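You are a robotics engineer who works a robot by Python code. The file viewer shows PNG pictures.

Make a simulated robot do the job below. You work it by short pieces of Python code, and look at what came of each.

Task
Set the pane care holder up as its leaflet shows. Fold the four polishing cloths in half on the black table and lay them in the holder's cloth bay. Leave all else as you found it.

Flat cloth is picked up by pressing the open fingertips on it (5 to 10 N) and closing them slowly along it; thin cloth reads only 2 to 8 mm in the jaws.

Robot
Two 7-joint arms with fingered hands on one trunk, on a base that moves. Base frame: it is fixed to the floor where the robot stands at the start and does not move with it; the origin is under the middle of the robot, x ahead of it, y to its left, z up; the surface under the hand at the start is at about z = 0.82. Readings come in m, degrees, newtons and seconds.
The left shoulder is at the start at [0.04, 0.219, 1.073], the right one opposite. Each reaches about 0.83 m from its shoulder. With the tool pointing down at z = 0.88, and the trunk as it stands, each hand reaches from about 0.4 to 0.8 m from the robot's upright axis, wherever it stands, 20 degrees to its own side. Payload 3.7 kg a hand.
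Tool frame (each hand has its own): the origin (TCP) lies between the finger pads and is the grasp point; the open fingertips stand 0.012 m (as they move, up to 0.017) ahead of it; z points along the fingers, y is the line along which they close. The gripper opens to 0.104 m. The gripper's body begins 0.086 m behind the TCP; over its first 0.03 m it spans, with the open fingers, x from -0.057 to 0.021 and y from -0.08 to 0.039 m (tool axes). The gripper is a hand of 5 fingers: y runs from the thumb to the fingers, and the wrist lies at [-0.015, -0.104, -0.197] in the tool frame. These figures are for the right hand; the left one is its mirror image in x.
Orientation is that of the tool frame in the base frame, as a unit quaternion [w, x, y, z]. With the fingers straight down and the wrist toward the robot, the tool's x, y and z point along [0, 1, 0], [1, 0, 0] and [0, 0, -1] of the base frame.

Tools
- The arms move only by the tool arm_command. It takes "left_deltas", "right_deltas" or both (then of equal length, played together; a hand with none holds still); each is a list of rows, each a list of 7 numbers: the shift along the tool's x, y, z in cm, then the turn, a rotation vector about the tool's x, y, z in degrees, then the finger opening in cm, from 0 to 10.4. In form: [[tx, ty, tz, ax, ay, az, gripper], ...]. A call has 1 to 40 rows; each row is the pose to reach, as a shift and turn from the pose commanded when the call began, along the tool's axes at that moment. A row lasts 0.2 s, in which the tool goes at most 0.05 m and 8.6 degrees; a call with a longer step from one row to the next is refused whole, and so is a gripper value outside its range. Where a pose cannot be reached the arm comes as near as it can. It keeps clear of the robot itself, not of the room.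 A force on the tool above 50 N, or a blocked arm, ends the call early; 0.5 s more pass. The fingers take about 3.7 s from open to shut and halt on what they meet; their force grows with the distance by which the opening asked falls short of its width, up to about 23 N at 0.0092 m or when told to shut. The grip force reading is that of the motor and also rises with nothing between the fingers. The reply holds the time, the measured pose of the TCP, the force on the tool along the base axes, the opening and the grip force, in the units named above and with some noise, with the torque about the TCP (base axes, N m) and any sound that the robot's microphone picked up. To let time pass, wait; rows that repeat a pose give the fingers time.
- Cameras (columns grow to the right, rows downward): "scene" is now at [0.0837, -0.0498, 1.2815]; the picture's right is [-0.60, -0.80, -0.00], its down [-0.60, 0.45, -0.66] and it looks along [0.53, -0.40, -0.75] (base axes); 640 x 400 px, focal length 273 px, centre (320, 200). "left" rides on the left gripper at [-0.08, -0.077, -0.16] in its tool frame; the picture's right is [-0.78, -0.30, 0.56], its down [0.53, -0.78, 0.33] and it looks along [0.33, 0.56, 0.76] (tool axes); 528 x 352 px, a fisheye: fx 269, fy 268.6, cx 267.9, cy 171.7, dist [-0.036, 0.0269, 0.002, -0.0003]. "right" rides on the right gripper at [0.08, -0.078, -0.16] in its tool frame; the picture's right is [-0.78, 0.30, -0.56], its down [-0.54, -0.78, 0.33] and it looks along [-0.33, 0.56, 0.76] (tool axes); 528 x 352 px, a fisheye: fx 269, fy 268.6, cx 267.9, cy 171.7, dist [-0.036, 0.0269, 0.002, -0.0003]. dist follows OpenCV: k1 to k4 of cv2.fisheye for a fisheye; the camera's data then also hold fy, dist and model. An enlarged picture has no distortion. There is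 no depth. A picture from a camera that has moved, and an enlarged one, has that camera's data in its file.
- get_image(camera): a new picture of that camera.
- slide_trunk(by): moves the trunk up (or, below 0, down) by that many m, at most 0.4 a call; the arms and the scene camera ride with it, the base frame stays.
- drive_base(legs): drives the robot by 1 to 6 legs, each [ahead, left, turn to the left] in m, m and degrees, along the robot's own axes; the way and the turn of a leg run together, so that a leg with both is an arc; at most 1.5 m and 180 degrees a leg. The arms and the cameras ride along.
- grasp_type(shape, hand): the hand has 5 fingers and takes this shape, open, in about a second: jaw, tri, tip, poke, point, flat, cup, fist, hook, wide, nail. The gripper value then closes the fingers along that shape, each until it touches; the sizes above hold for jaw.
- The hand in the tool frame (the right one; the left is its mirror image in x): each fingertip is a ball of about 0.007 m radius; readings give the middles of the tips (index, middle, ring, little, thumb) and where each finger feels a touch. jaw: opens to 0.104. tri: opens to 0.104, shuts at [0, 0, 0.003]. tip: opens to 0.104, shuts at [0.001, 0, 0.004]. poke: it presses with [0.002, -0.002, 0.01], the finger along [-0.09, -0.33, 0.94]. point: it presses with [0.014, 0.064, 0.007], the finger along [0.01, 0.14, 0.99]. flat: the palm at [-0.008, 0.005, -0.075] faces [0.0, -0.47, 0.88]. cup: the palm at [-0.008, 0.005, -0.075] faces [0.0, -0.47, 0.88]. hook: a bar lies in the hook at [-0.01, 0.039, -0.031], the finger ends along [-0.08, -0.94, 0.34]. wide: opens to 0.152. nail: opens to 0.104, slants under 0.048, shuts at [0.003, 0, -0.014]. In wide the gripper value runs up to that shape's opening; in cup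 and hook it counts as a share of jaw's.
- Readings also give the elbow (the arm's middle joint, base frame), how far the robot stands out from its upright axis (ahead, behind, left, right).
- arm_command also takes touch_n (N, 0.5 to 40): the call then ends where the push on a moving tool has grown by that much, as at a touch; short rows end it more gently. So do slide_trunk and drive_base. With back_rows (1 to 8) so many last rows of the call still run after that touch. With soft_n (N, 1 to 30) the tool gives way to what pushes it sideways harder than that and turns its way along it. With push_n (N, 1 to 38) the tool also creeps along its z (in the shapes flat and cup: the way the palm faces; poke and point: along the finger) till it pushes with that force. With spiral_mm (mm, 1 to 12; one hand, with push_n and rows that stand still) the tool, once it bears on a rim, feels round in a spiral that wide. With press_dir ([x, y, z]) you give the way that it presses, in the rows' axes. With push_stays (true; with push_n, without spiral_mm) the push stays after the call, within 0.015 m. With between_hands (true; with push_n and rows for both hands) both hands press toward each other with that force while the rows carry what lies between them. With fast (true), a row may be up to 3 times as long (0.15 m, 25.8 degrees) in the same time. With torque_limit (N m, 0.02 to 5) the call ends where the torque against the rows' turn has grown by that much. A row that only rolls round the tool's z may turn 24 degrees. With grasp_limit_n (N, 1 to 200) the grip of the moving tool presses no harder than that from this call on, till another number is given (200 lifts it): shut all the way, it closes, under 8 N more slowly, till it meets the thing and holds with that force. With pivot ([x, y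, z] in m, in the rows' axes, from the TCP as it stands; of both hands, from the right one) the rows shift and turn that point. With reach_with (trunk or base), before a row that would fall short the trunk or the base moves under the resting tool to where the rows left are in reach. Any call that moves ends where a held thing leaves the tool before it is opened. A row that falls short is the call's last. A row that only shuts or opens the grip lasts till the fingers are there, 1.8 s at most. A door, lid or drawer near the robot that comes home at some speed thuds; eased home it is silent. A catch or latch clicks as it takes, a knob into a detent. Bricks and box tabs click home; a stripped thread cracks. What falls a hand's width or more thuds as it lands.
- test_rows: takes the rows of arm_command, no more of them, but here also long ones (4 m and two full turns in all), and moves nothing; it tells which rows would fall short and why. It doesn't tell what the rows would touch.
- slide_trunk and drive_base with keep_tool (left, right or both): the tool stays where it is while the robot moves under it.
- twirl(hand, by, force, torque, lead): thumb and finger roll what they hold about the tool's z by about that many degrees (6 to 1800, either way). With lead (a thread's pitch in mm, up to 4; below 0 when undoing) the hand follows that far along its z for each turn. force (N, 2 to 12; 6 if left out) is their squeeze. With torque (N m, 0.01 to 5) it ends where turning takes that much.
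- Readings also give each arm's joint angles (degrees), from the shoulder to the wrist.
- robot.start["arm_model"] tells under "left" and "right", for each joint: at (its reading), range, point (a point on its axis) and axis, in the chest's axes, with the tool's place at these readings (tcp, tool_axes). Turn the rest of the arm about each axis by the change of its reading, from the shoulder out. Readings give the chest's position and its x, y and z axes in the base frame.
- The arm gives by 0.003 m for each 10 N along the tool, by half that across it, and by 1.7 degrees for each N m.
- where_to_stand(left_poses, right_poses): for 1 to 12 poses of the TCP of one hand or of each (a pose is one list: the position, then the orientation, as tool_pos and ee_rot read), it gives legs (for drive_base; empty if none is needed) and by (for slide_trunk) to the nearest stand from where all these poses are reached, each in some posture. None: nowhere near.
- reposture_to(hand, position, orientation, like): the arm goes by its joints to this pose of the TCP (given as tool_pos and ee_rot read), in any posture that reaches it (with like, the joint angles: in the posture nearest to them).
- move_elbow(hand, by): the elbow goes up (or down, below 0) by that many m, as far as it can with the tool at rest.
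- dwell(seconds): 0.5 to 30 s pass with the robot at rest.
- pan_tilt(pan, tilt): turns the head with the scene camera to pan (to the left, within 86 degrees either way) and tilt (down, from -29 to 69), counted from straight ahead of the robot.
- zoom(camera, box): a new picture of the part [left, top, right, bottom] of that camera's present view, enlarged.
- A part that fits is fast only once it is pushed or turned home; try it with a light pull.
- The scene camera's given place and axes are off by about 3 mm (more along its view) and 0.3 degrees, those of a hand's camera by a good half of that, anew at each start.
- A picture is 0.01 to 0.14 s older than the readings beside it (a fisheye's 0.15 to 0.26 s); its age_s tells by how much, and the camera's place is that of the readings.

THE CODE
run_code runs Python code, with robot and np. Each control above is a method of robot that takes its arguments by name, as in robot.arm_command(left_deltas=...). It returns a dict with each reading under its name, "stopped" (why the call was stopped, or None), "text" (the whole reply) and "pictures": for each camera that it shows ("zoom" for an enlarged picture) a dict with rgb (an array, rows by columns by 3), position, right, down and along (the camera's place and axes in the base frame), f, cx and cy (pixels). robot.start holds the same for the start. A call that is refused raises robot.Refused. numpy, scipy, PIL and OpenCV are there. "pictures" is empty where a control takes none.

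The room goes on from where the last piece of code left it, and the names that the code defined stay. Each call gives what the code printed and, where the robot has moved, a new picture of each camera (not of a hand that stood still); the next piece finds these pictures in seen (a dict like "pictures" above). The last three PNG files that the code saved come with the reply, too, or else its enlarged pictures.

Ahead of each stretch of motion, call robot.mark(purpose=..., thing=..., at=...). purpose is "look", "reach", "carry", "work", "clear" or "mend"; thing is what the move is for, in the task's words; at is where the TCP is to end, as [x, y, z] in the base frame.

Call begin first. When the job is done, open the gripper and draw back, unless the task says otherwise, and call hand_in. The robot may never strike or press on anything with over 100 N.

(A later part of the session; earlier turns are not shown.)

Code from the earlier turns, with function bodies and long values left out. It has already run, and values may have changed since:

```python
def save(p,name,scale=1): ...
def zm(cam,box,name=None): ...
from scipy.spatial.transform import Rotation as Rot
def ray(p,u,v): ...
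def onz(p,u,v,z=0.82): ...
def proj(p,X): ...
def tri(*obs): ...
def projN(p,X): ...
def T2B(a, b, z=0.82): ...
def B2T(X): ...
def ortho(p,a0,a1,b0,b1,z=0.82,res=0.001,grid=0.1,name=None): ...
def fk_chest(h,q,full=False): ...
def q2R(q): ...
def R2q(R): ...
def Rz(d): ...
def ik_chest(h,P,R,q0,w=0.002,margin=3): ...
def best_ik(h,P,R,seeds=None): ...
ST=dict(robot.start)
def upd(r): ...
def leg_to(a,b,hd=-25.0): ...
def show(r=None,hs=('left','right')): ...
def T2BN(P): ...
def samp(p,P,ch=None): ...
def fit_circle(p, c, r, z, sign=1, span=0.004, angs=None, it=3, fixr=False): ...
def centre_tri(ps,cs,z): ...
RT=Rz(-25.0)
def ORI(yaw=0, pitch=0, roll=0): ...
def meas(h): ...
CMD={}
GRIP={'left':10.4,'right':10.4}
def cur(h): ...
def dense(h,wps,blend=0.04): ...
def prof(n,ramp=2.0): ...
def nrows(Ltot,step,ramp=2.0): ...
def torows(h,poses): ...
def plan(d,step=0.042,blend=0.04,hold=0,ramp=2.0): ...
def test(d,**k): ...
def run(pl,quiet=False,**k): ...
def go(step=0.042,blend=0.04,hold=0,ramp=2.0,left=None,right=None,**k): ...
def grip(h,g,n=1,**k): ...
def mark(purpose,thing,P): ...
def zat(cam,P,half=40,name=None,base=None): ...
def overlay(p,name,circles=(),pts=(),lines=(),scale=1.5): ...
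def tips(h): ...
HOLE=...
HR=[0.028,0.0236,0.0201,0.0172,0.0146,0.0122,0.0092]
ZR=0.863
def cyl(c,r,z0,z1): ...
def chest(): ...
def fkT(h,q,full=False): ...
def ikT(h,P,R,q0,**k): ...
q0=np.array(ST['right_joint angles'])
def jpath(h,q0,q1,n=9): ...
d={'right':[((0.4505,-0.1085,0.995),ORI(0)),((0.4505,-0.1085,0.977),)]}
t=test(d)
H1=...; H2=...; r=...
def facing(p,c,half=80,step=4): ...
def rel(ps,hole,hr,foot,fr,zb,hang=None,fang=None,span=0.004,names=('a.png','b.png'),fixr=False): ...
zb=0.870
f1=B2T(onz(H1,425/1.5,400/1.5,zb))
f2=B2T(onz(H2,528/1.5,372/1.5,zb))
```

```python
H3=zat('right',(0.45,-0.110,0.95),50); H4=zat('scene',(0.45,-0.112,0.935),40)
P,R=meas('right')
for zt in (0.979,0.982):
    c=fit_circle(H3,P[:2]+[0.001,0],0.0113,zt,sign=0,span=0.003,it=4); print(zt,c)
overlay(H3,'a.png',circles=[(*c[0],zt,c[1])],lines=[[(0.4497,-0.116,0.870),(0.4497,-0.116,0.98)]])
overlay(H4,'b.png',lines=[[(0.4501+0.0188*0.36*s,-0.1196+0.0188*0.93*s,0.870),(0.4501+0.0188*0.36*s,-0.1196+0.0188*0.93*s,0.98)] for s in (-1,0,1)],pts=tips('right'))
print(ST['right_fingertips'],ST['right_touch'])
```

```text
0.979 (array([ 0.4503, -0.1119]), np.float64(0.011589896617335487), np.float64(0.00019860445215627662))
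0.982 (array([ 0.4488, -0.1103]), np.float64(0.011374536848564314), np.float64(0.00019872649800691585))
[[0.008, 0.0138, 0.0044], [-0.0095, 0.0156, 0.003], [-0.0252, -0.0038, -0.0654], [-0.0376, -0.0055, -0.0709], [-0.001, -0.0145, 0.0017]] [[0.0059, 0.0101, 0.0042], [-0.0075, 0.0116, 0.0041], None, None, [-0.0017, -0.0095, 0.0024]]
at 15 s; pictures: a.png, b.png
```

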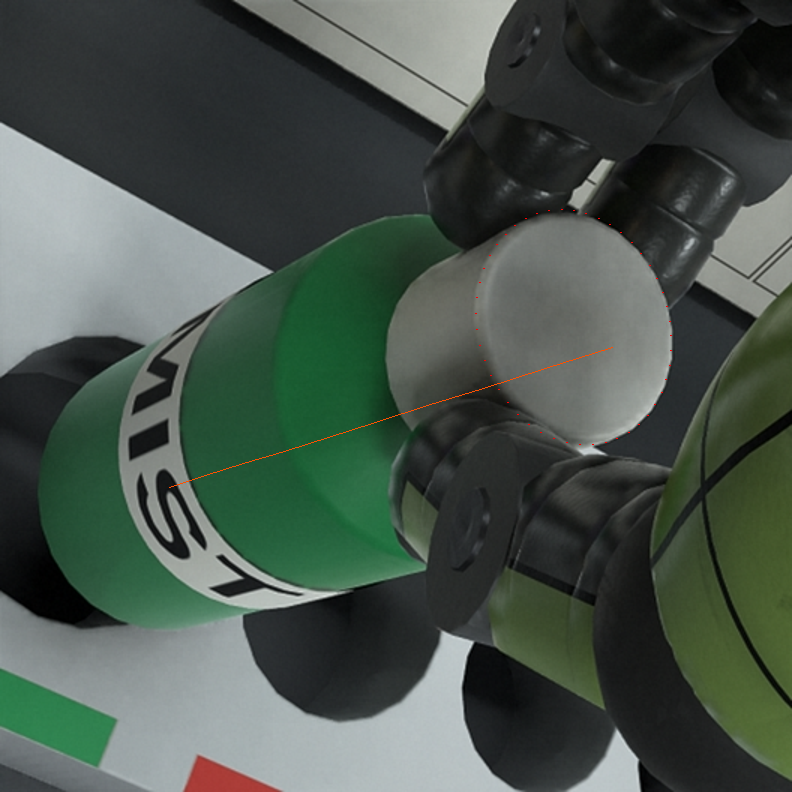

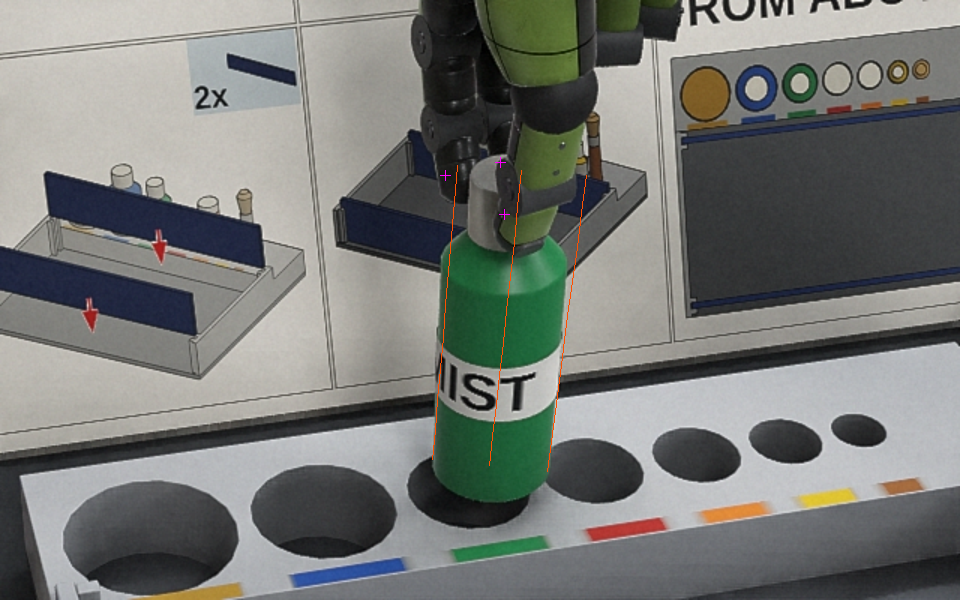

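```python
P,R=cur('right'); Pn=P+np.array([-0.0013,0.0024,-0.003]); Rn=Rot.from_euler('x',2.7,degrees=True).as_matrix()@R
def line(P0,P1,R,g,step):
    n=int(np.ceil(np.linalg.norm(np.array(P1)-P0)/step)); return [(P0+(np.array(P1)-P0)*(i+1)/n,R,g) for i in range(n)]
g=GRIP['right']
r=run({'right':[(Pn,Rn,g),(Pn,Rn,g)]+line(Pn,Pn+[0,0,-0.046],Rn,g,0.005)},touch_n=4)
H2=zat('scene',(0.45,-0.112,0.9),35,'a.png')
```

```text
t 18.3 stopped stopped in row 12 (right hand): the force on the tool changed by as much as was asked; the commanded pose now lies on the row's line, as far along as the tool got base [-0.1515  0.0882] -24.9 chest z 1.0729
right T [ 0.4492 -0.1062  0.9378] rv [ 2.7  0.  -0.2] F [0.2 0.2 0.7] w 0.0175 g 12.0 q [-62.1, 140.8, 59.9, 90.6, 82.2, -52.7, 57.2] elb [ 0.12 -0.32  1.18]
  >> ["right joints allow a turn about the tool's z of: [20.0, -70.0]", "stopped in row 12 (right hand): the force on the tool changed by as much as was asked; the commanded pose now lies on the row's line, as far along as the tool got"]
at 18 s; pictures: scene, right, a.png
```

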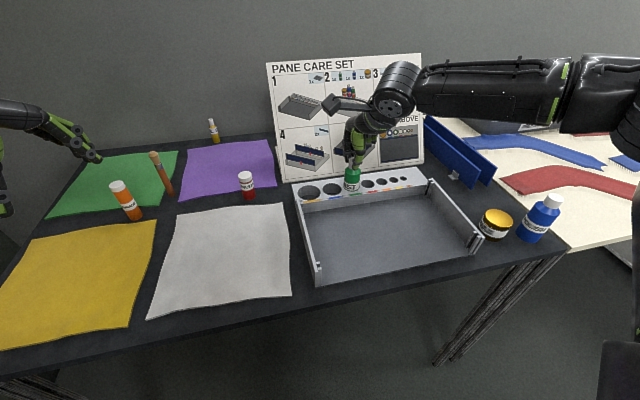

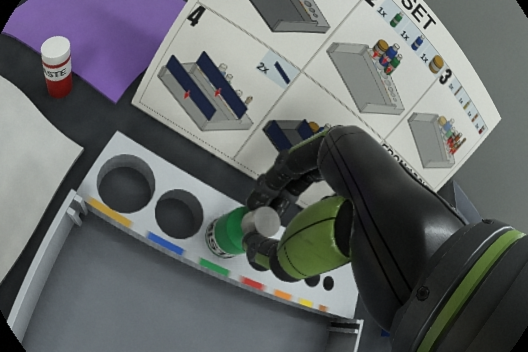

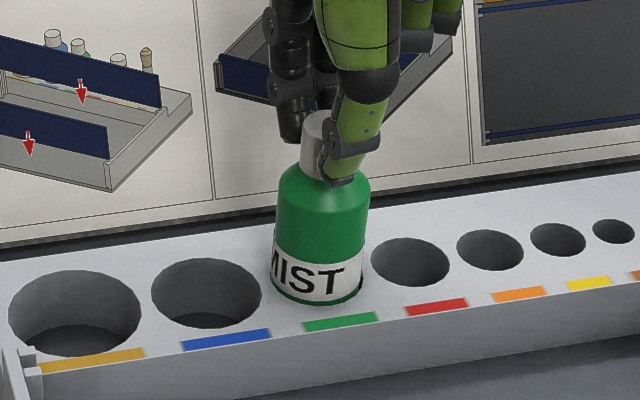

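```python
mark('clear','green mist bottle',(0.44,-0.12,1.0))
r=grip('right',4.2,quiet=True)
P,R=cur('right')
r=go(right=[(P+[0,0,0.045],None,4.4),((0.42,-0.15,1.01),ORI(0),5.0)],step=0.035)
q0=np.array(ST['right_joint angles'])
for tgt in [(0.248,-0.46,1.03),(0.248,-0.46,0.99)]:
  for seed in ([0,70,30,105,70,-100,40],[30,60,0,105,50,-100,40],[-40,80,60,105,80,-90,40]):
    q1,e,a=ikT('right',tgt,ORI(0),seed); print(q1.round(0),e,a); jpath('right',q0,q1,6)
```

```text
>> ["right joints allow a turn about the tool's z of: [20.0, -70.0]"]
t 21.2 stopped None base [-0.1515  0.0882] -24.9 chest z 1.0729
right T [ 0.4199 -0.1506  1.0092] rv [ 0.1 -0.1  0.2] F [ 0.2  0.1 -0.1] w 0.0492 g 0.0 q [-52.0, 134.2, 60.3, 93.8, 88.8, -60.8, 48.1] elb [ 0.08 -0.34  1.21]
  >> ["right joints allow a turn about the tool's z of: [50.0, -90.0]"]
[  7.  84.  30.  91.  85. -90.  -2.] 7.507779169334181e-06 0.0028131572723845946
    0.0 [ 0.419 -0.149  1.011] z-axis [ 0.  0. -1.] y-axis [1. 0. 0.] elbow [ 0.08 -0.34  1.21]
    0.2 [ 0.397 -0.263  1.063] z-axis [ 0.05 -0.1  -0.99] y-axis [ 0.99 -0.09  0.06] elbow [ 0.02 -0.38  1.21]
    0.4 [ 0.352 -0.355  1.089] z-axis [ 0.05 -0.14 -0.99] y-axis [ 0.99 -0.15  0.07] elbow [-0.03 -0.41  1.19]
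    0.6 [ 0.304 -0.42   1.088] z-axis [ 0.03 -0.12 -0.99] y-axis [ 0.98 -0.17  0.05] elbow [-0.07 -0.43  1.16]
    0.8 [ 0.266 -0.455  1.064] z-axis [ 0.01 -0.07 -1.  ] y-axis [ 0.99 -0.12  0.02] elbow [-0.09 -0.44  1.11]
    1.0 [ 0.248 -0.46   1.03 ] z-axis [ 0. -0. -1.] y-axis [ 1. -0.  0.] elbow [-0.09 -0.44  1.05]
[  34.   70.   19.   91.   70. -106.   -6.] 5.094981404589333e-06 0.0021512561268687445
    0.0 [ 0.419 -0.149  1.011] z-axis [ 0.  0. -1.] y-axis [1. 0. 0.] elbow [ 0.08 -0.34  1.21]
    0.2 [ 0.385 -0.302  1.089] z-axis [ 0.08 -0.15 -0.99] y-axis [ 0.98 -0.15  0.1 ] elbow [ 0.   -0.39  1.21]
    0.4 [ 0.317 -0.416  1.119] z-axis [ 0.07 -0.19 -0.98] y-axis [ 0.95 -0.27  0.12] elbow [-0.06 -0.42  1.18]
    0.6 [ 0.257 -0.479  1.1  ] z-axis [ 0.04 -0.14 -0.99] y-axis [ 0.95 -0.3   0.08] elbow [-0.09 -0.44  1.12]
    0.8 [ 0.233 -0.491  1.059] z-axis [ 0.01 -0.06 -1.  ] y-axis [ 0.98 -0.21  0.02] elbow [-0.08 -0.44  1.05]
    1.0 [ 0.248 -0.46   1.03 ] z-axis [-0. -0. -1.] y-axis [ 1. -0.  0.] elbow [-0.04 -0.43  1.  ]
[-33.  87.  66.  91.  89. -86.  -2.] 5.033393378156211e-06 0.002260241708884017
    0.0 [ 0.419 -0.149  1.011] z-axis [ 0.  0. -1.] y-axis [1. 0. 0.] elbow [ 0.08 -0.34  1.21]
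    0.2 [ 0.404 -0.227  1.038] z-axis [ 0.02 -0.03 -1.  ] y-axis [ 1.   -0.02  0.02] elbow [ 0.04 -0.38  1.2 ]
    0.4 [ 0.376 -0.3    1.055] z-axis [ 0.02 -0.05 -1.  ] y-axis [ 1.   -0.04  0.02] elbow [ 0.   -0.41  1.18]
    0.6 [ 0.338 -0.364  1.059] z-axis [ 0.01 -0.05 -1.  ] y-axis [ 1.   -0.04  0.02] elbow [-0.04 -0.43  1.15]
    0.8 [ 0.294 -0.418  1.051] z-axis [ 0.   -0.03 -1.  ] y-axis [ 1.   -0.03  0.01] elbow [-0.07 -0.44  1.11]
    1.0 [ 0.248 -0.46   1.03 ] z-axis [-0. -0. -1.] y-axis [ 1. -0.  0.] elbow [-0.1  -0.44  1.07]
[  6.  76.  33.  94.  78. -92.  -4.] 4.82562552365689e-06 0.002064758807541411
    0.0 [ 0.419 -0.149  1.011] z-axis [ 0.  0. -1.] y-axis [1. 0. 0.] elbow [ 0.08 -0.34  1.21]
    0.2 [ 0.394 -0.272  1.06 ] z-axis [ 0.05 -0.1  -0.99] y-axis [ 0.99 -0.09  0.06] elbow [ 0.02 -0.39  1.21]
    0.4 [ 0.346 -0.369  1.08 ] z-axis [ 0.05 -0.14 -0.99] y-axis [ 0.98 -0.16  0.08] elbow [-0.04 -0.42  1.18]
    0.6 [ 0.296 -0.435  1.068] z-axis [ 0.03 -0.13 -0.99] y-axis [ 0.98 -0.18  0.05] elbow [-0.08 -0.44  1.13]
    0.8 [ 0.26  -0.464  1.033] z-axis [ 0.01 -0.07 -1.  ] y-axis [ 0.99 -0.13  0.02] elbow [-0.09 -0.44  1.07]
    1.0 [ 0.248 -0.46   0.99 ] z-axis [-0. -0. -1.] y-axis [ 1. -0.  0.] elbow [-0.09 -0.44  1.01]
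[  24.   65.   28.   94.   66. -104.   -8.] 6.4408014003243164e-06 0.0023991780503530204
    0.0 [ 0.419 -0.149  1.011] z-axis [ 0.  0. -1.] y-axis [1. 0. 0.] elbow [ 0.08 -0.34  1.21]
    0.2 [ 0.386 -0.3    1.081] z-axis [ 0.08 -0.14 -0.99] y-axis [ 0.99 -0.14  0.1 ] elbow [ 0.   -0.39  1.21]
    0.4 [ 0.321 -0.414  1.103] z-axis [ 0.07 -0.19 -0.98] y-axis [ 0.96 -0.24  0.12] elbow [-0.06 -0.43  1.17]
    0.6 [ 0.262 -0.478  1.078] z-axis [ 0.04 -0.15 -0.99] y-axis [ 0.96 -0.27  0.08] elbow [-0.09 -0.44  1.1 ]
    0.8 [ 0.236 -0.491  1.03 ] z-axis [ 0.01 -0.07 -1.  ] y-axis [ 0.98 -0.2   0.02] elbow [-0.09 -0.44  1.03]
    1.0 [ 0.248 -0.46   0.99 ] z-axis [-0. -0. -1.] y-axis [ 1. -0. -0.] elbow [-0.04 -0.42  0.97]
[-35.  83.  63.  94.  87. -81.  -2.] 4.645678776615409e-06 0.0022182428451761405
    0.0 [ 0.419 -0.149  1.011] z-axis [ 0.  0. -1.] y-axis [1. 0. 0.] elbow [ 0.08 -0.34  1.21]
    0.2 [ 0.403 -0.23   1.031] z-axis [ 0.02 -0.03 -1.  ] y-axis [ 1.   -0.02  0.02] elbow [ 0.04 -0.38  1.19]
    0.4 [ 0.374 -0.304  1.039] z-axis [ 0.02 -0.05 -1.  ] y-axis [ 1.   -0.04  0.02] elbow [-0.   -0.41  1.17]
    0.6 [ 0.336 -0.369  1.034] z-axis [ 0.01 -0.05 -1.  ] y-axis [ 1.   -0.04  0.01] elbow [-0.04 -0.43  1.14]
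    0.8 [ 0.293 -0.421  1.018] z-axis [ 0.   -0.03 -1.  ] y-axis [ 1.   -0.03  0.01] elbow [-0.08 -0.44  1.1 ]
    1.0 [ 0.248 -0.46   0.99 ] z-axis [-0. -0. -1.] y-axis [ 1. -0.  0.] elbow [-0.11 -0.44  1.05]
at 21 s; pictures: scene, right
```

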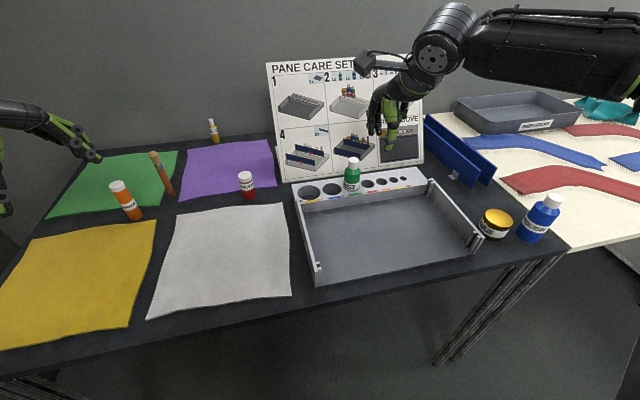

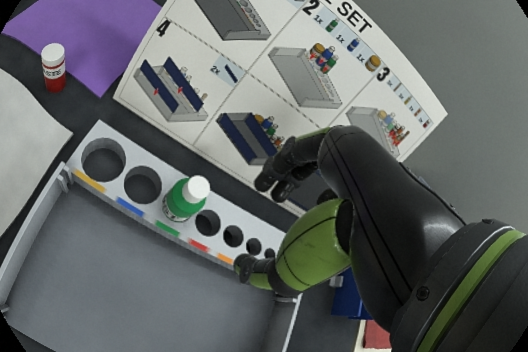

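```python
def repost(h,P,R,like):
    r=upd(robot.reposture_to(hand=h,position=[float(x) for x in T2B(*P)],orientation=R2q(RT@R),like=[float(x) for x in like])); CMD.pop(h,None); show(r,[h]); return r
mark('reach','blue polish bottle',(0.248,-0.46,0.93))
r=repost('right',(0.248,-0.460,0.995),ORI(0),[10,74,31,94,76,-94,-5])
G1=zat('right',(0.248,-0.462,0.95),60); G2=zat('scene',(0.248,-0.462,0.94),40)
for z in (0.937,0.940): print('hand',z,fit_circle(G1,(0.249,-0.461),0.0134,z,sign=0,span=0.005,it=5))
c=fit_circle(G2,(0.248,-0.4627),0.0134,0.937,sign=0,span=0.003); print('scene',c)
overlay(G1,'a.png',circles=[(*c[0],0.937,0.0134)],pts=tips('right'))
overlay(G2,'b.png',circles=[(*c[0],0.937,0.0134)],pts=tips('right'))
```

```text
t 24.1 stopped None base [-0.1515  0.0882] -24.9 chest z 1.0729
right T [ 0.2475 -0.4612  0.9952] rv [0.1 0.1 0.1] F [ 0.  -0.1  0. ] w 0.0494 g 0.0 q [11.7, 74.9, 29.5, 93.8, 76.7, -94.3, -3.7] elb [-0.08 -0.44  1.  ]
hand 0.937 (array([ 0.2496, -0.4648]), np.float64(0.013637302840955417), np.float64(4.85341162980886e-05))
hand 0.94 (array([ 0.2485, -0.4637]), np.float64(0.013456491233096746), np.float64(5.184554459294454e-05))
scene (array([ 0.247 , -0.4613]), np.float64(0.013344064042617135), np.float64(0.00019303524607942185))
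at 24 s; pictures: scene, right, a.png, b.png
```

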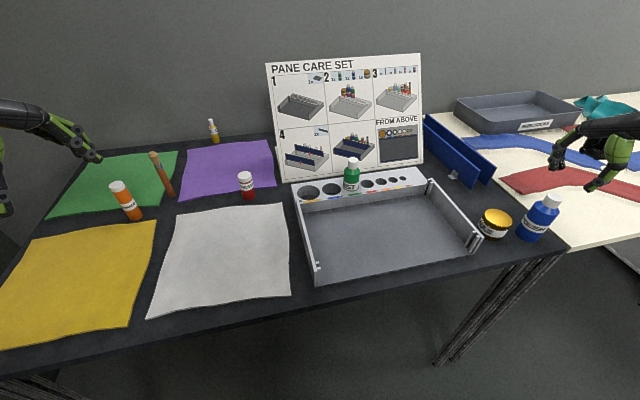

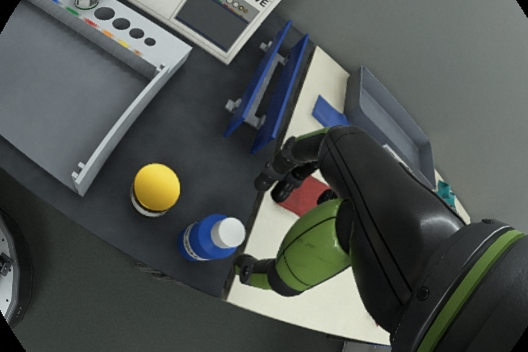

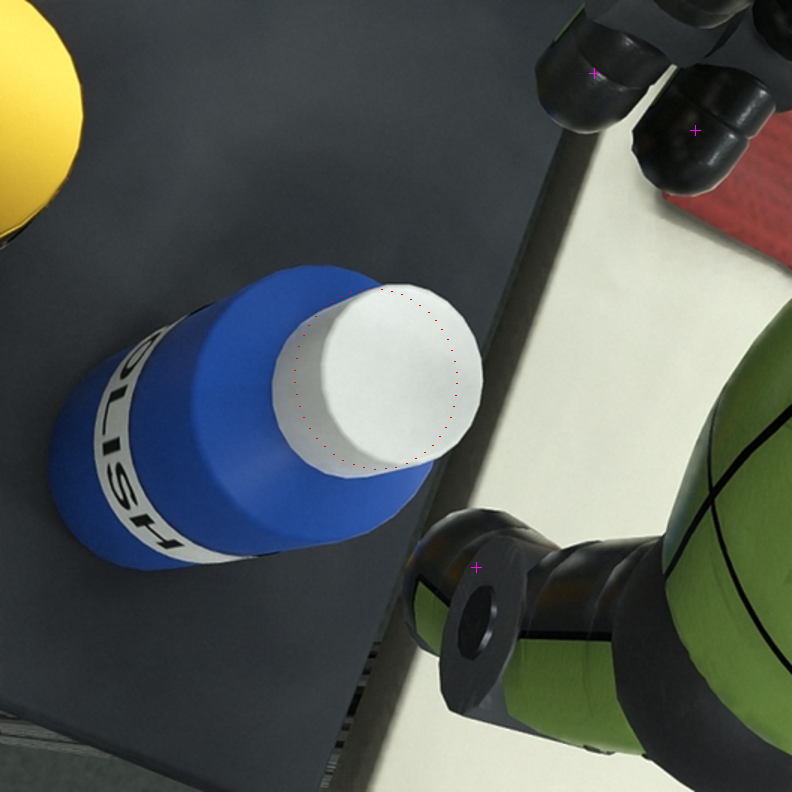

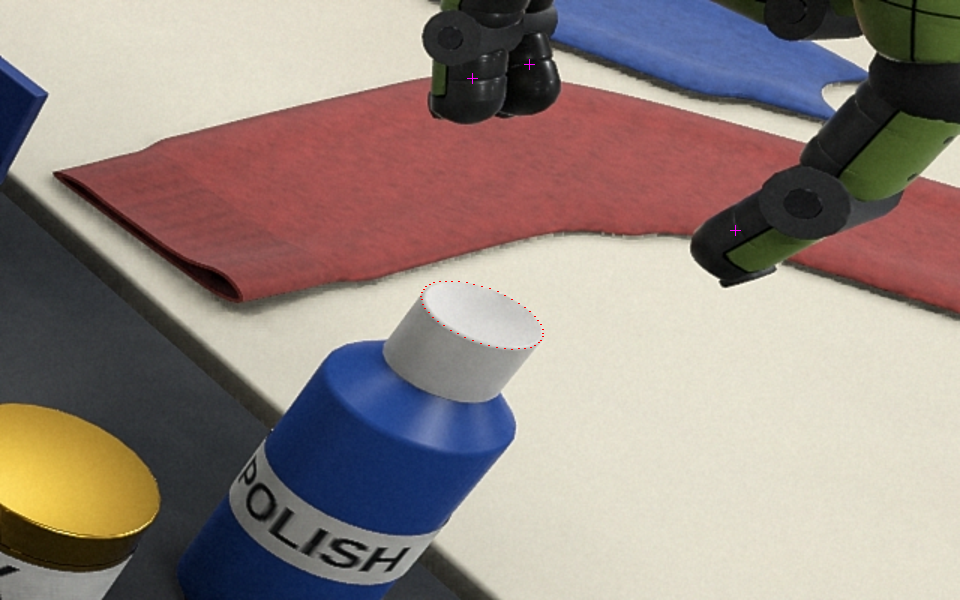

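```python
r=go(right=[((0.2487,-0.463,0.975),ORI(0),4.6),((0.2487,-0.463,0.9345),)],step=0.025,quiet=True)
r=grip('right',1.0,grasp_limit_n=12); print(r['right_touch'])
d={'right':[((0.2487,-0.463,1.035),),((0.36,-0.10,1.035),),((0.448,-0.062,1.02),),((0.448,-0.062,0.983),)]}
t=test(d,blend=0.05)
```

```text
>> ["right joints allow a turn about the tool's z of: [80.0, -70.0]"]
t 27.4 stopped None base [-0.1515  0.0882] -24.9 chest z 1.0728
right T [ 0.2498 -0.462   0.9346] rv [0.1 0.1 0.1] F [0.5 0.  0. ] w 0.0221 g 8.3 q [5.5, 65.9, 33.8, 96.7, 69.8, -92.3, -6.9] elb [-0.08 -0.42  0.96]
  >> ["right joints allow a turn about the tool's z of: [80.0, -70.0]"]
[[0.0067, 0.0122, 0.0047], [-0.0065, 0.0124, 0.0045], None, None, [0.0001, -0.0122, 0.002]]
17 every row is in reach
right fingertips at the last pose, as now bent (base frame): [[0.4, -0.244, 0.979], [0.394, -0.261, 0.979], [0.364, -0.265, 1.043], [0.36, -0.275, 1.049], [0.365, -0.238, 0.981]]
at 27 s; pictures: scene, right
```

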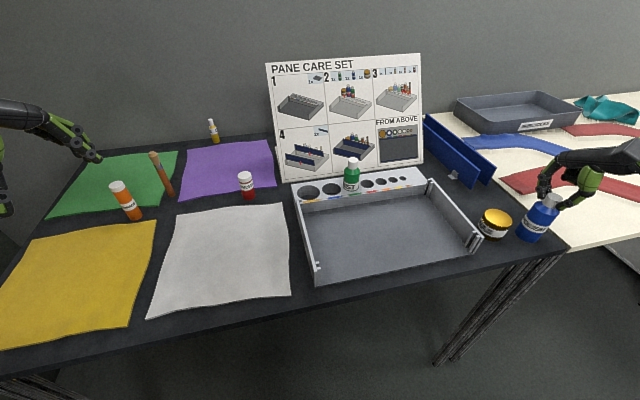

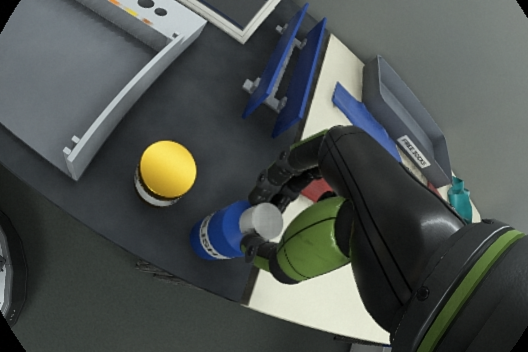

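```python
mark('carry','blue polish bottle',(0.448,-0.062,0.942))
r=go(right=[((0.2487,-0.463,1.03),),((0.36,-0.058,1.03),),((0.448,-0.058,1.02),)],blend=0.04)
print(r['right_touch'])
H1=zat('right',(0.448,-0.058,0.945),65); H2=zat('scene',(0.448,-0.06,0.93),42)
P,R=meas('right'); zf=P[2]-(0.9346-0.826)
f=fit_circle(H1,P[:2],0.0222,zf,sign=0,span=0.006,it=5,angs=facing(H1,P,75)); print('foot',f)
c=fit_circle(H1,P[:2]+[-0.001,-0.001],0.0134,P[2]+0.0064,sign=0,span=0.003,it=4); print('cap',c)
h=fit_circle(H1,HOLE[1],HR[1],ZR+0.003,span=0.005,it=5,angs=np.arange(20,200,4)); print('hole',h)
overlay(H1,'a.png',circles=[(*f[0],zf,f[1]),(*c[0],P[2]+0.0064,c[1]),(*h[0],ZR+0.003,h[1])]); save(H2,'b.png')
```

```text
t 31.4 stopped None base [-0.1515  0.0882] -24.9 chest z 1.0724
right T [ 0.4486 -0.0572  1.0201] rv [ 0.3 -0.2 -0.2] F [ 0.2 -0.1 -1.7] w 0.0202 g 11.9 q [-66.3, 146.6, 80.9, 84.8, 79.9, -72.6, 54.1] elb [ 0.14 -0.29  1.18]
  >> ["right joints allow a turn about the tool's z of: [0.0, -50.0]"]
[[0.0054, 0.0121, 0.0042], [-0.0056, 0.0126, 0.0042], None, None, [-0.0002, -0.012, 0.0029]]
foot (array([ 0.447 , -0.0573]), np.float64(0.022479867582750508), np.float64(4.9811290701817085e-05))
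cap (array([ 0.4461, -0.0578]), np.float64(0.013219727065111032), np.float64(9.472506830040216e-05))
hole (array([ 0.4469, -0.0572]), np.float64(0.023435449198897763), np.float64(6.785663699387934e-05))
at 31 s; pictures: scene, right, a.png, b.png
```

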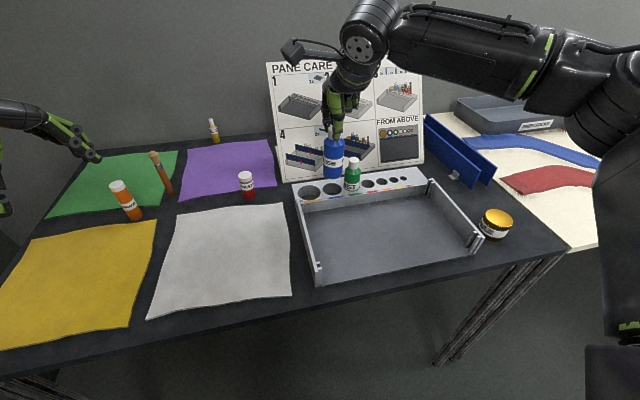

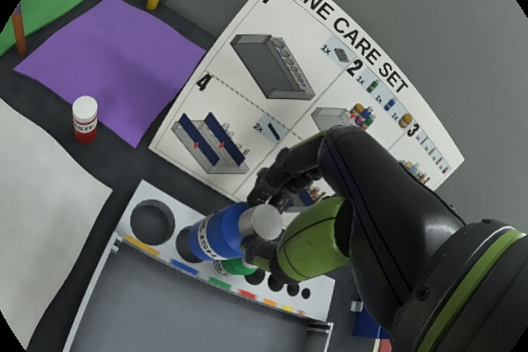

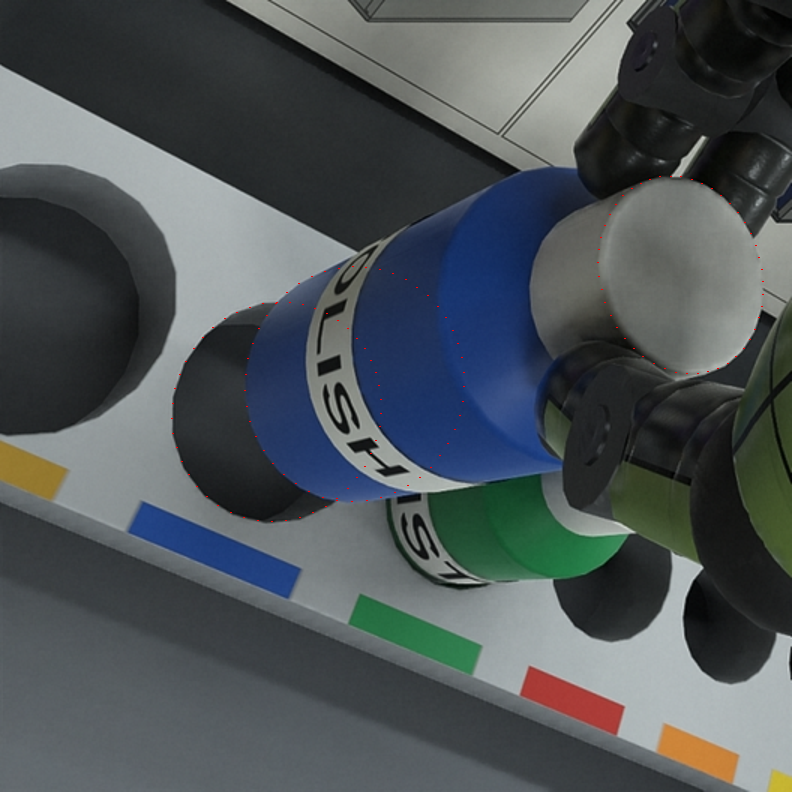

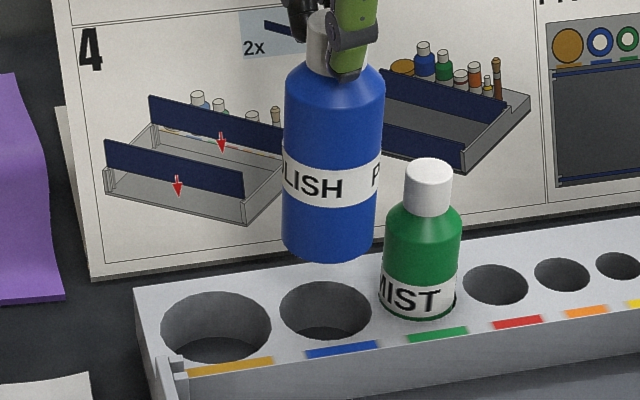

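```python
P,R=cur('right')
t=test({'right':[(P+[0,0,-0.04],),(P+[0,0,-0.082],)]},step=0.01)
if 'every row' in t['text']:
    r=go(right=[(P+[0,0,-0.041],)],step=0.025)
    H1=zat('right',(0.448,-0.058,0.88),45); H2=zat('scene',(0.448,-0.062,0.885),22)
    off,zf=rel([H1,H2],[HOLE[1]+[-0.001,0.004],HOLE[1]+[-0.0015,0]],HR[1],[(0.448,-0.058),(0.4475,-0.063)],0.0223,0.869,hang=[np.arange(50,190,4),np.arange(100,230,4)],span=0.002)
```

```text
11 right hand would fall short: row 11 (row 11: joint 1, 2 at its end (1 is at the shoulder); short by 0.004 m and 0.0 degrees; another posture of the arm reaches the last pose; with reach_with the robot looks for a place from which the rows are in reach)
right fingertips at the last pose, as now bent (base frame): [[0.401, -0.24, 0.934], [0.396, -0.257, 0.934], [0.369, -0.263, 1.004], [0.362, -0.273, 1.009], [0.367, -0.234, 0.935]]
at 31 s; pictures: scene
```

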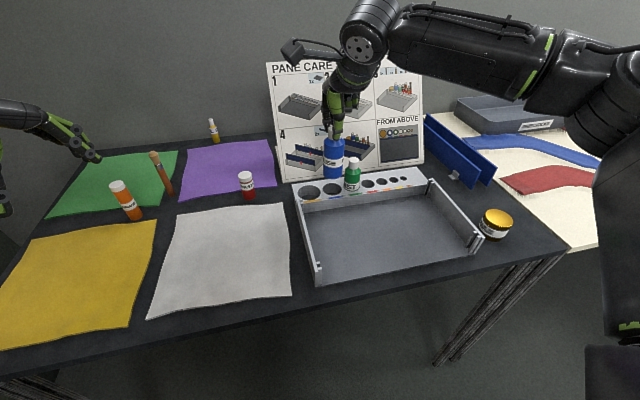

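```python
P,R=cur('right'); Rn=Rz(20)@R
t=test({'right':[(P+[0,0,-0.04],Rn),(P+[0,0,-0.085],)]},step=0.01)
if 'every row' in t['text']:
    r=go(right=[(P+[0,0.0005,-0.041],Rn)],step=0.03)
    H1=zat('right',(0.448,-0.058,0.88),45); H2=zat('scene',(0.448,-0.062,0.885),22)
    off,zf=rel([H1,H2],[HOLE[1]+[-0.001,0.004],HOLE[1]+[-0.0015,0]],HR[1],[(0.448,-0.058),(0.4475,-0.063)],0.0223,0.869,hang=[np.arange(80,210,4),np.arange(100,230,4)],span=0.002)
```

```text
19 every row is in reach
right fingertips at the last pose, as now bent (base frame): [[0.4, -0.234, 0.931], [0.4, -0.251, 0.931], [0.377, -0.266, 1.001], [0.374, -0.278, 1.006], [0.365, -0.24, 0.932]]
t 33.8 stopped None base [-0.1515  0.0882] -24.9 chest z 1.0724
right T [ 0.4491 -0.0565  0.9783] rv [-0.2 -0.  19.9] F [ 0.1  0.2 -1.6] w 0.0202 g 11.9 q [-67.1, 143.3, 74.1, 85.2, 89.8, -57.1, 31.4] elb [ 0.14 -0.3   1.17]
  >> ["right joints allow a turn about the tool's z of: [20.0, -40.0]"]
hole [ 0.4473 -0.0595] 9e-05 foot [ 0.4484 -0.0584] 0.0226 5e-05 off [0.001  0.0011] per mm z [-0.3721  0.1907]
hole [ 0.4474 -0.063 ] 5e-05 foot [ 0.4487 -0.062 ] 0.0226 0.0001 off [0.0012 0.001 ] per mm z [-1.1745  0.3209]
foot z 0.8692336332184176 offset [array([0.001 , 0.0012]), array([0.001 , 0.0011])]
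at 34 s; pictures: scene, right, a.png, b.png
```

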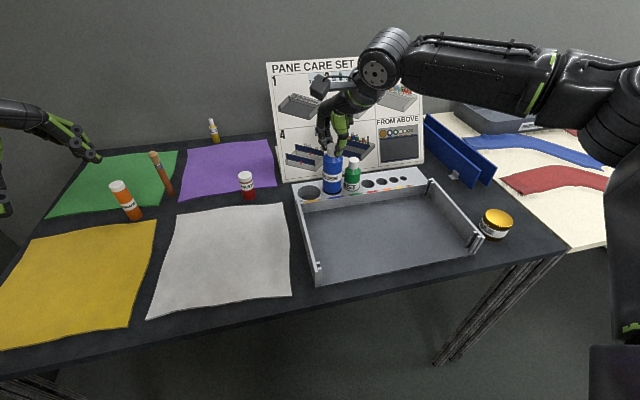

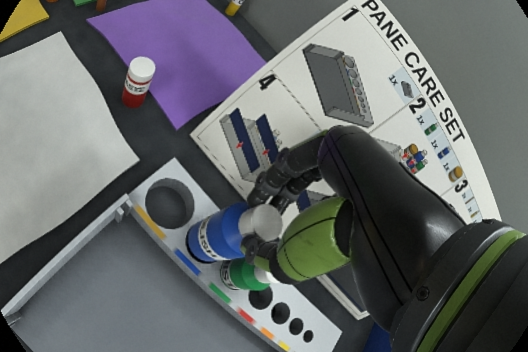

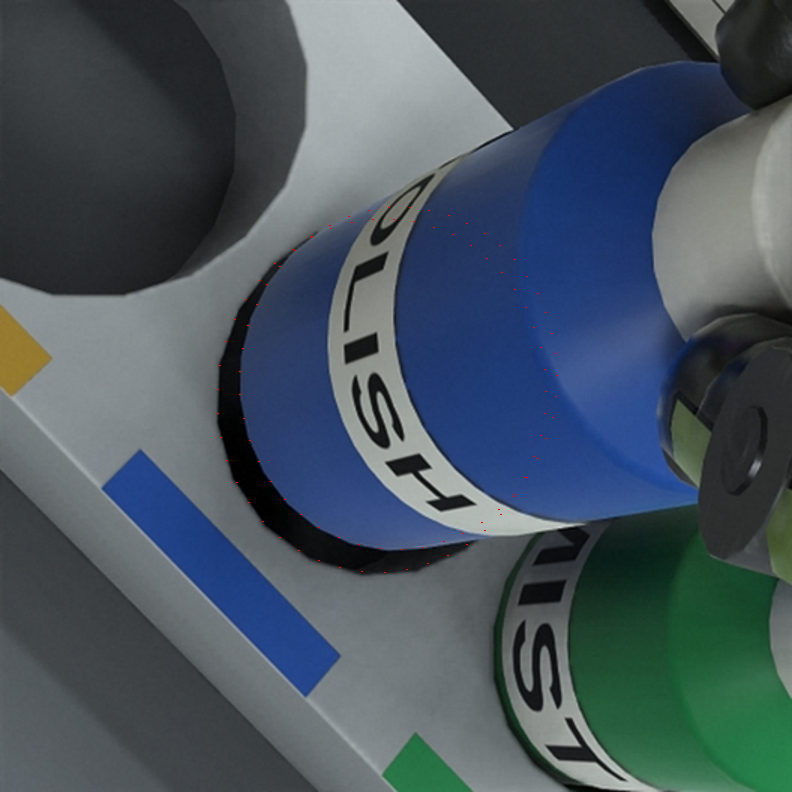

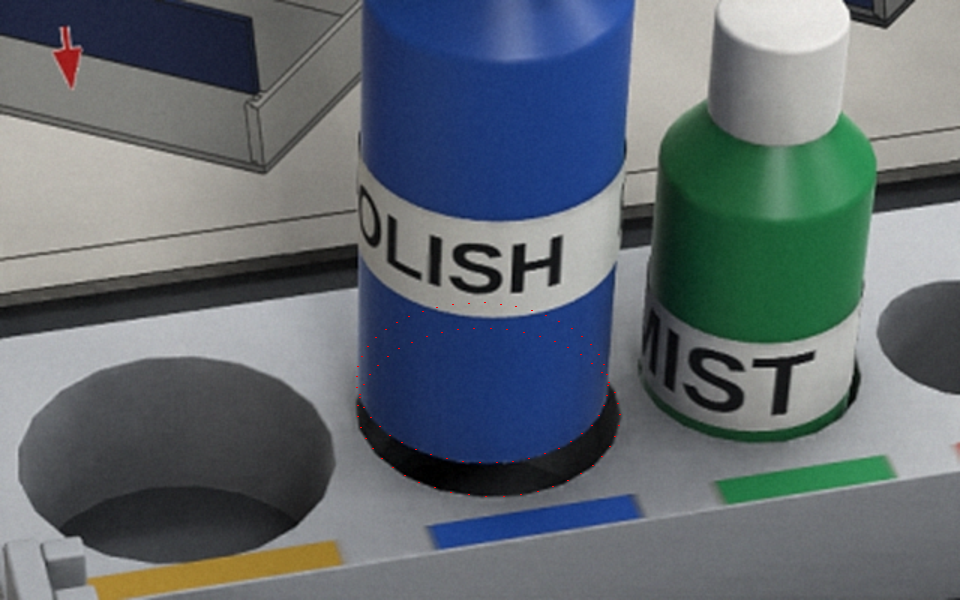

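```python
def insert(h,off,depth,Rn=None,touch=4,step=0.005):
    P,R=cur(h); Rn=R if Rn is None else Rn; g=GRIP[h]
    Pn=P+np.array([-off[0],-off[1],-0.002])
    return run({h:[(Pn,Rn,g)]+line(Pn,P+[-off[0],-off[1],-depth],Rn,g,step)},touch_n=touch)
r=insert('right',off,0.045)
H2=zat('scene',(0.45,-0.07,0.9),35,'a.png')
```

```text
t 36.5 stopped stopped in row 10 (right hand): the force on the tool changed by as much as was asked; the commanded pose now lies on the row's line, as far along as the tool got base [-0.1515  0.0882] -24.9 chest z 1.0722
right T [ 0.4478 -0.0574  0.9417] rv [-0.1  0.1 19.9] F [ 0.2 -0.  -0.8] w 0.0202 g 12.0 q [-63.9, 144.4, 62.8, 87.5, 91.4, -47.8, 34.4] elb [ 0.13 -0.3   1.18]
  >> ["right joints allow a turn about the tool's z of: [20.0, -30.0]", "stopped in row 10 (right hand): the force on the tool changed by as much as was asked; the commanded pose now lies on the row's line, as far along as the tool got"]
at 36 s; pictures: scene, right, a.png
```

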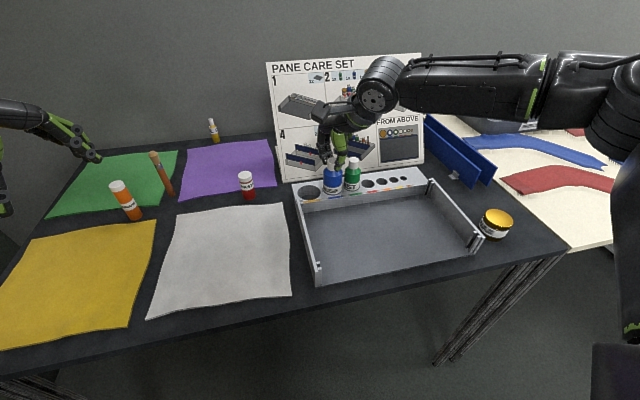

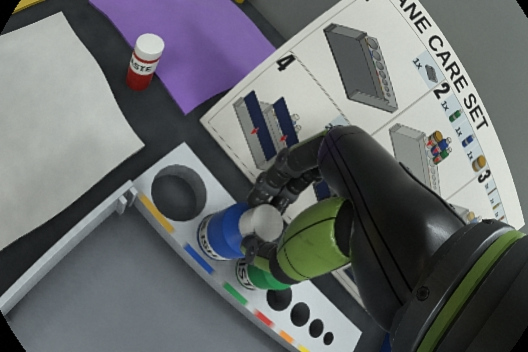

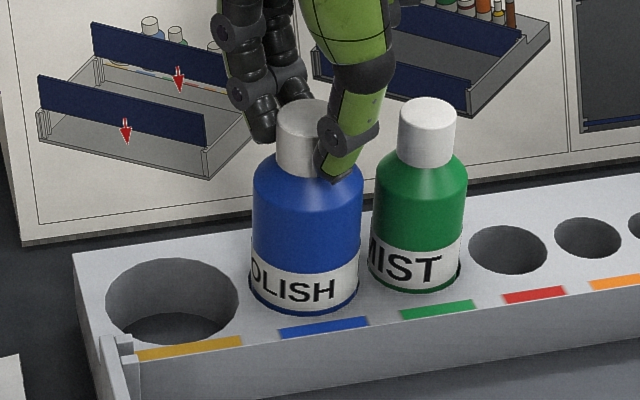

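```python
mark('clear','blue polish bottle',(0.448,-0.058,0.99))
r=grip('right',4.0,quiet=True)
P,R=cur('right')
d={'right':[(P+[0,0,0.055],None,4.2),((0.29,-0.36,0.995),ORI(0),7.2),((0.271,-0.383,0.925),ORI(0),7.4)]}
t=test(d,blend=0.03)
if 'every row' in t['text']:
    mark('reach','wax jar',(0.271,-0.383,0.875))
    r=go(blend=0.03,**d)
    G1=zat('right',(0.27,-0.385,0.89),70); G2=zat('scene',(0.27,-0.385,0.89),40)
    for z in (0.874,0.878): print('hand',z,fit_circle(G1,(0.271,-0.384),0.0263,z,sign=0,span=0.004,it=5))
    c=fit_circle(G2,(0.269,-0.384),0.0263,0.874,sign=0,span=0.003); print('scene',c)
    overlay(G1,'a.png',circles=[(*c[0],0.874,0.0263)],pts=tips('right'))
    overlay(G2,'b.png',circles=[(*c[0],0.874,0.0263)],pts=tips('right'))
```

```text
>> ["right joints allow a turn about the tool's z of: [20.0, -30.0]"]
14 every row is in reach
right fingertips at the last pose, as now bent (base frame): [[0.112, -0.466, 0.92], [0.105, -0.482, 0.92], [0.067, -0.482, 0.98], [0.061, -0.492, 0.988], [0.058, -0.45, 0.921]]
t 41.9 stopped None base [-0.1515  0.0882] -24.9 chest z 1.0729
right T [ 0.2721 -0.3832  0.9238] rv [-0.1 -0.4  0.3] F [0.1 0.2 0.2] w 0.0732 g 0.1 q [-37.8, 83.3, 51.5, 108.6, 80.4, -68.1, 14.0] elb [-0.11 -0.45  1.05]
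  >> ["right joints allow a turn about the tool's z of: [180.0, -170.0]"]
hand 0.874 (array([ 0.2748, -0.3835]), np.float64(0.02647038793859518), np.float64(8.85465271480649e-05))
hand 0.878 (array([ 0.2732, -0.3819]), np.float64(0.025967715455665893), np.float64(9.820681861975877e-05))
scene (array([ 0.2694, -0.3836]), np.float64(0.02628813778296964), np.float64(0.00016092646334945476))
at 42 s; pictures: scene, right, a.png, b.png
```

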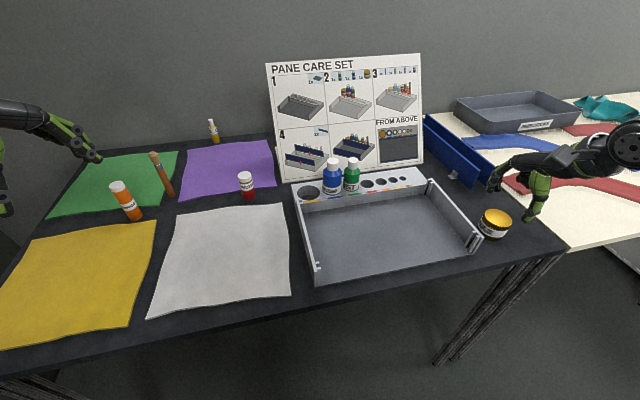

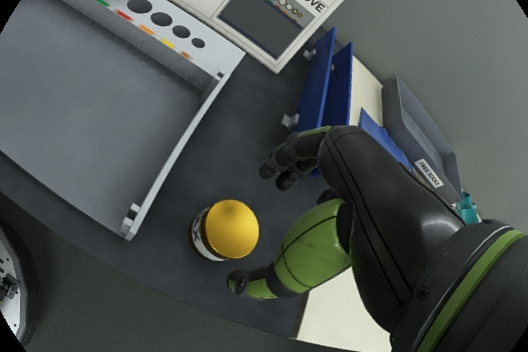

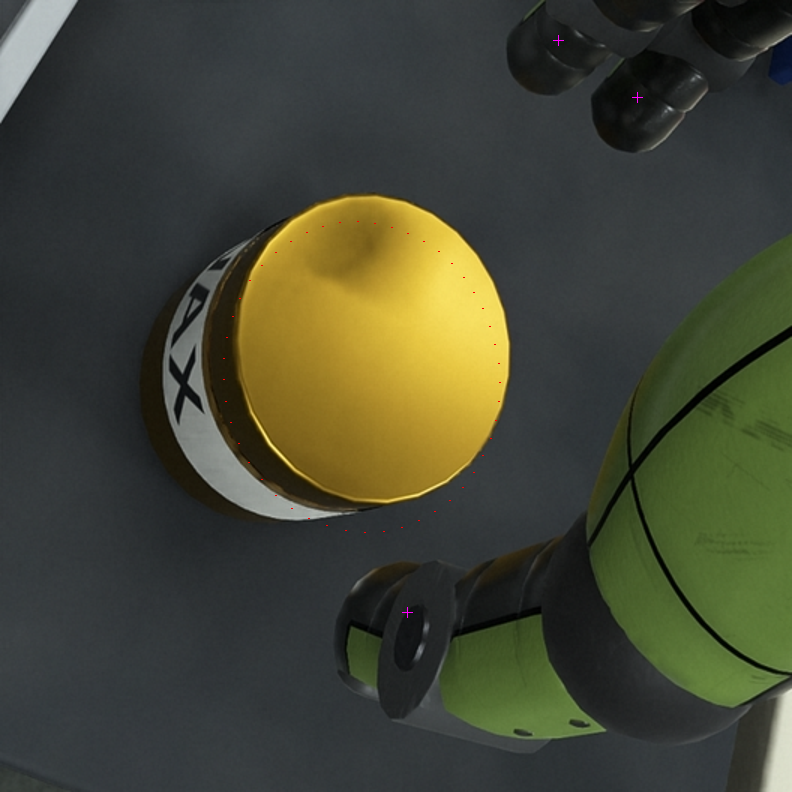

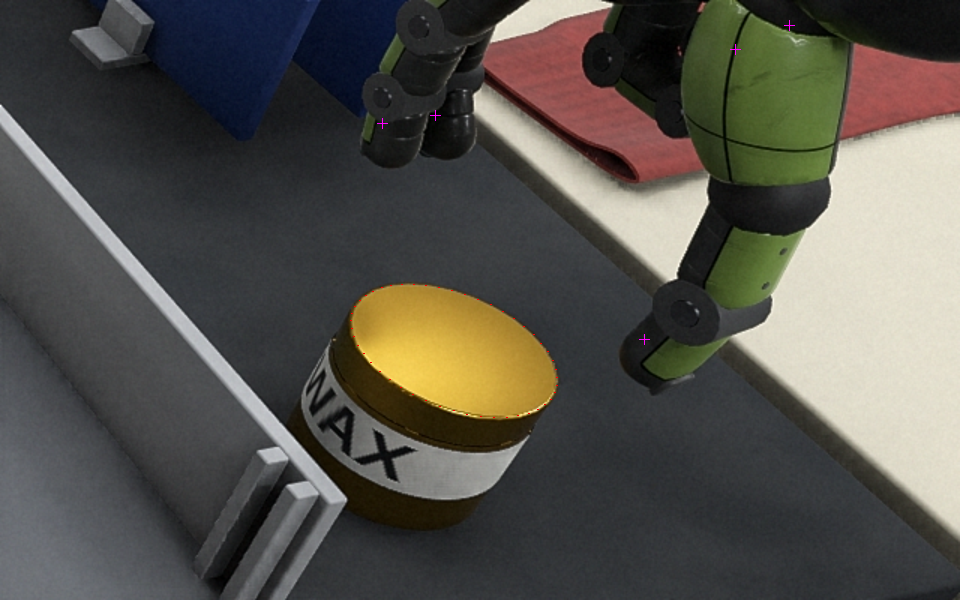

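```python
r=go(right=[((0.2745,-0.382,0.90),ORI(0),7.0),((0.2745,-0.382,0.8745),)],step=0.022,quiet=True)
r=grip('right',4.0,grasp_limit_n=14); print(r['right_touch'],r['right_fingertips'])
d={'right':[((0.2745,-0.382,0.965),),((0.36,-0.02,0.975),ORI(38)),((0.4475,-0.001,0.975),),((0.4475,-0.001,0.88),)]}
t=test(d,blend=0.04)
```

```text
>> ["right joints allow a turn about the tool's z of: [160.0, -170.0]"]
t 44.4 stopped None base [-0.1515  0.0882] -24.9 chest z 1.073
right T [ 0.2752 -0.3827  0.8741] rv [-0.  -0.3  0.3] F [ 0.7 -0.1  0.3] w 0.0437 g 12.7 q [-40.4, 82.2, 45.1, 108.9, 76.6, -59.8, 15.0] elb [-0.12 -0.44  1.04]
  >> ["right joints allow a turn about the tool's z of: [160.0, -170.0]"]
[[0.0065, 0.0244, 0.0037], [-0.0081, 0.0248, 0.0052], None, None, [0.0003, -0.027, 0.0029]] [[0.0094, 0.0278, 0.0036], [-0.0088, 0.0304, 0.0038], [-0.0245, -0.0069, -0.0599], [-0.0363, -0.0072, -0.066], [0.0001, -0.0314, 0.0033]]
18 every row is in reach
right fingertips at the last pose, as now bent (base frame): [[0.431, -0.176, 0.876], [0.437, -0.193, 0.876], [0.404, -0.217, 0.94], [0.406, -0.227, 0.946], [0.374, -0.198, 0.876]]
at 44 s; pictures: scene, right
```

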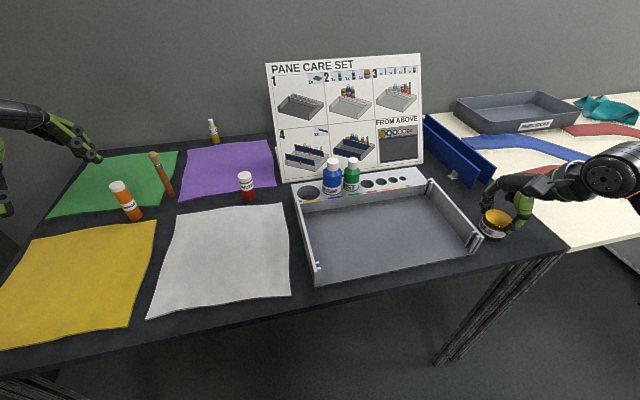

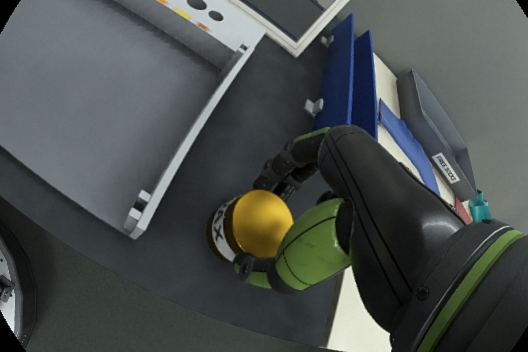

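```python
mark('carry','wax jar',(0.4475,-0.001,0.881))
r=go(right=[((0.2745,-0.382,0.965),),((0.36,-0.02,0.975),ORI(38)),((0.4475,-0.001,0.975),),((0.4475,-0.001,0.924),)],blend=0.035)
print(r['right_touch'])
H1=zat('right',(0.447,-0.003,0.885),55); H2=zat('scene',(0.447,-0.006,0.885),26)
off,zf=rel([H1,H2],[HOLE[0]+[-0.001,0.004],HOLE[0]+[-0.0015,0]],HR[0],[(0.4475,-0.002),(0.447,-0.006)],0.0265,0.872,hang=[np.arange(110,230,4),np.arange(110,230,4)],span=0.003)
```

```text
t 50.3 stopped None base [-0.1515  0.0882] -24.9 chest z 1.0722
right T [ 0.4476 -0.0019  0.9237] rv [-0.1 -0.4 37.9] F [ 0.1 -0.3 -0.9] w 0.0442 g 10.6 q [68.1, 22.2, -42.8, 82.0, 57.1, -84.8, 3.6] elb [ 0.17 -0.24  0.97]
  >> ["right joints allow a turn about the tool's z of: [130.0, -70.0]"]
[[0.0054, 0.0242, 0.0053], [-0.0079, 0.0255, 0.0031], None, None, [-0.0002, -0.0273, 0.0031]]
hole [ 0.4476 -0.0097] 0.00012 foot [ 0.4525 -0.0043] 0.0306 0.00033 off [0.0049 0.0054] per mm z [-0.5532  0.0867]
hole [ 0.4465 -0.0057] 0.00014 foot [ 0.4484 -0.0025] 0.0268 0.0001 off [0.0019 0.0032] per mm z [-1.1829  0.1824]
foot z 0.8678883108442245 offset [array([0.0071, 0.0051]), array([0.0067, 0.0024])]
at 50 s; pictures: scene, right, a.png, b.png
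```

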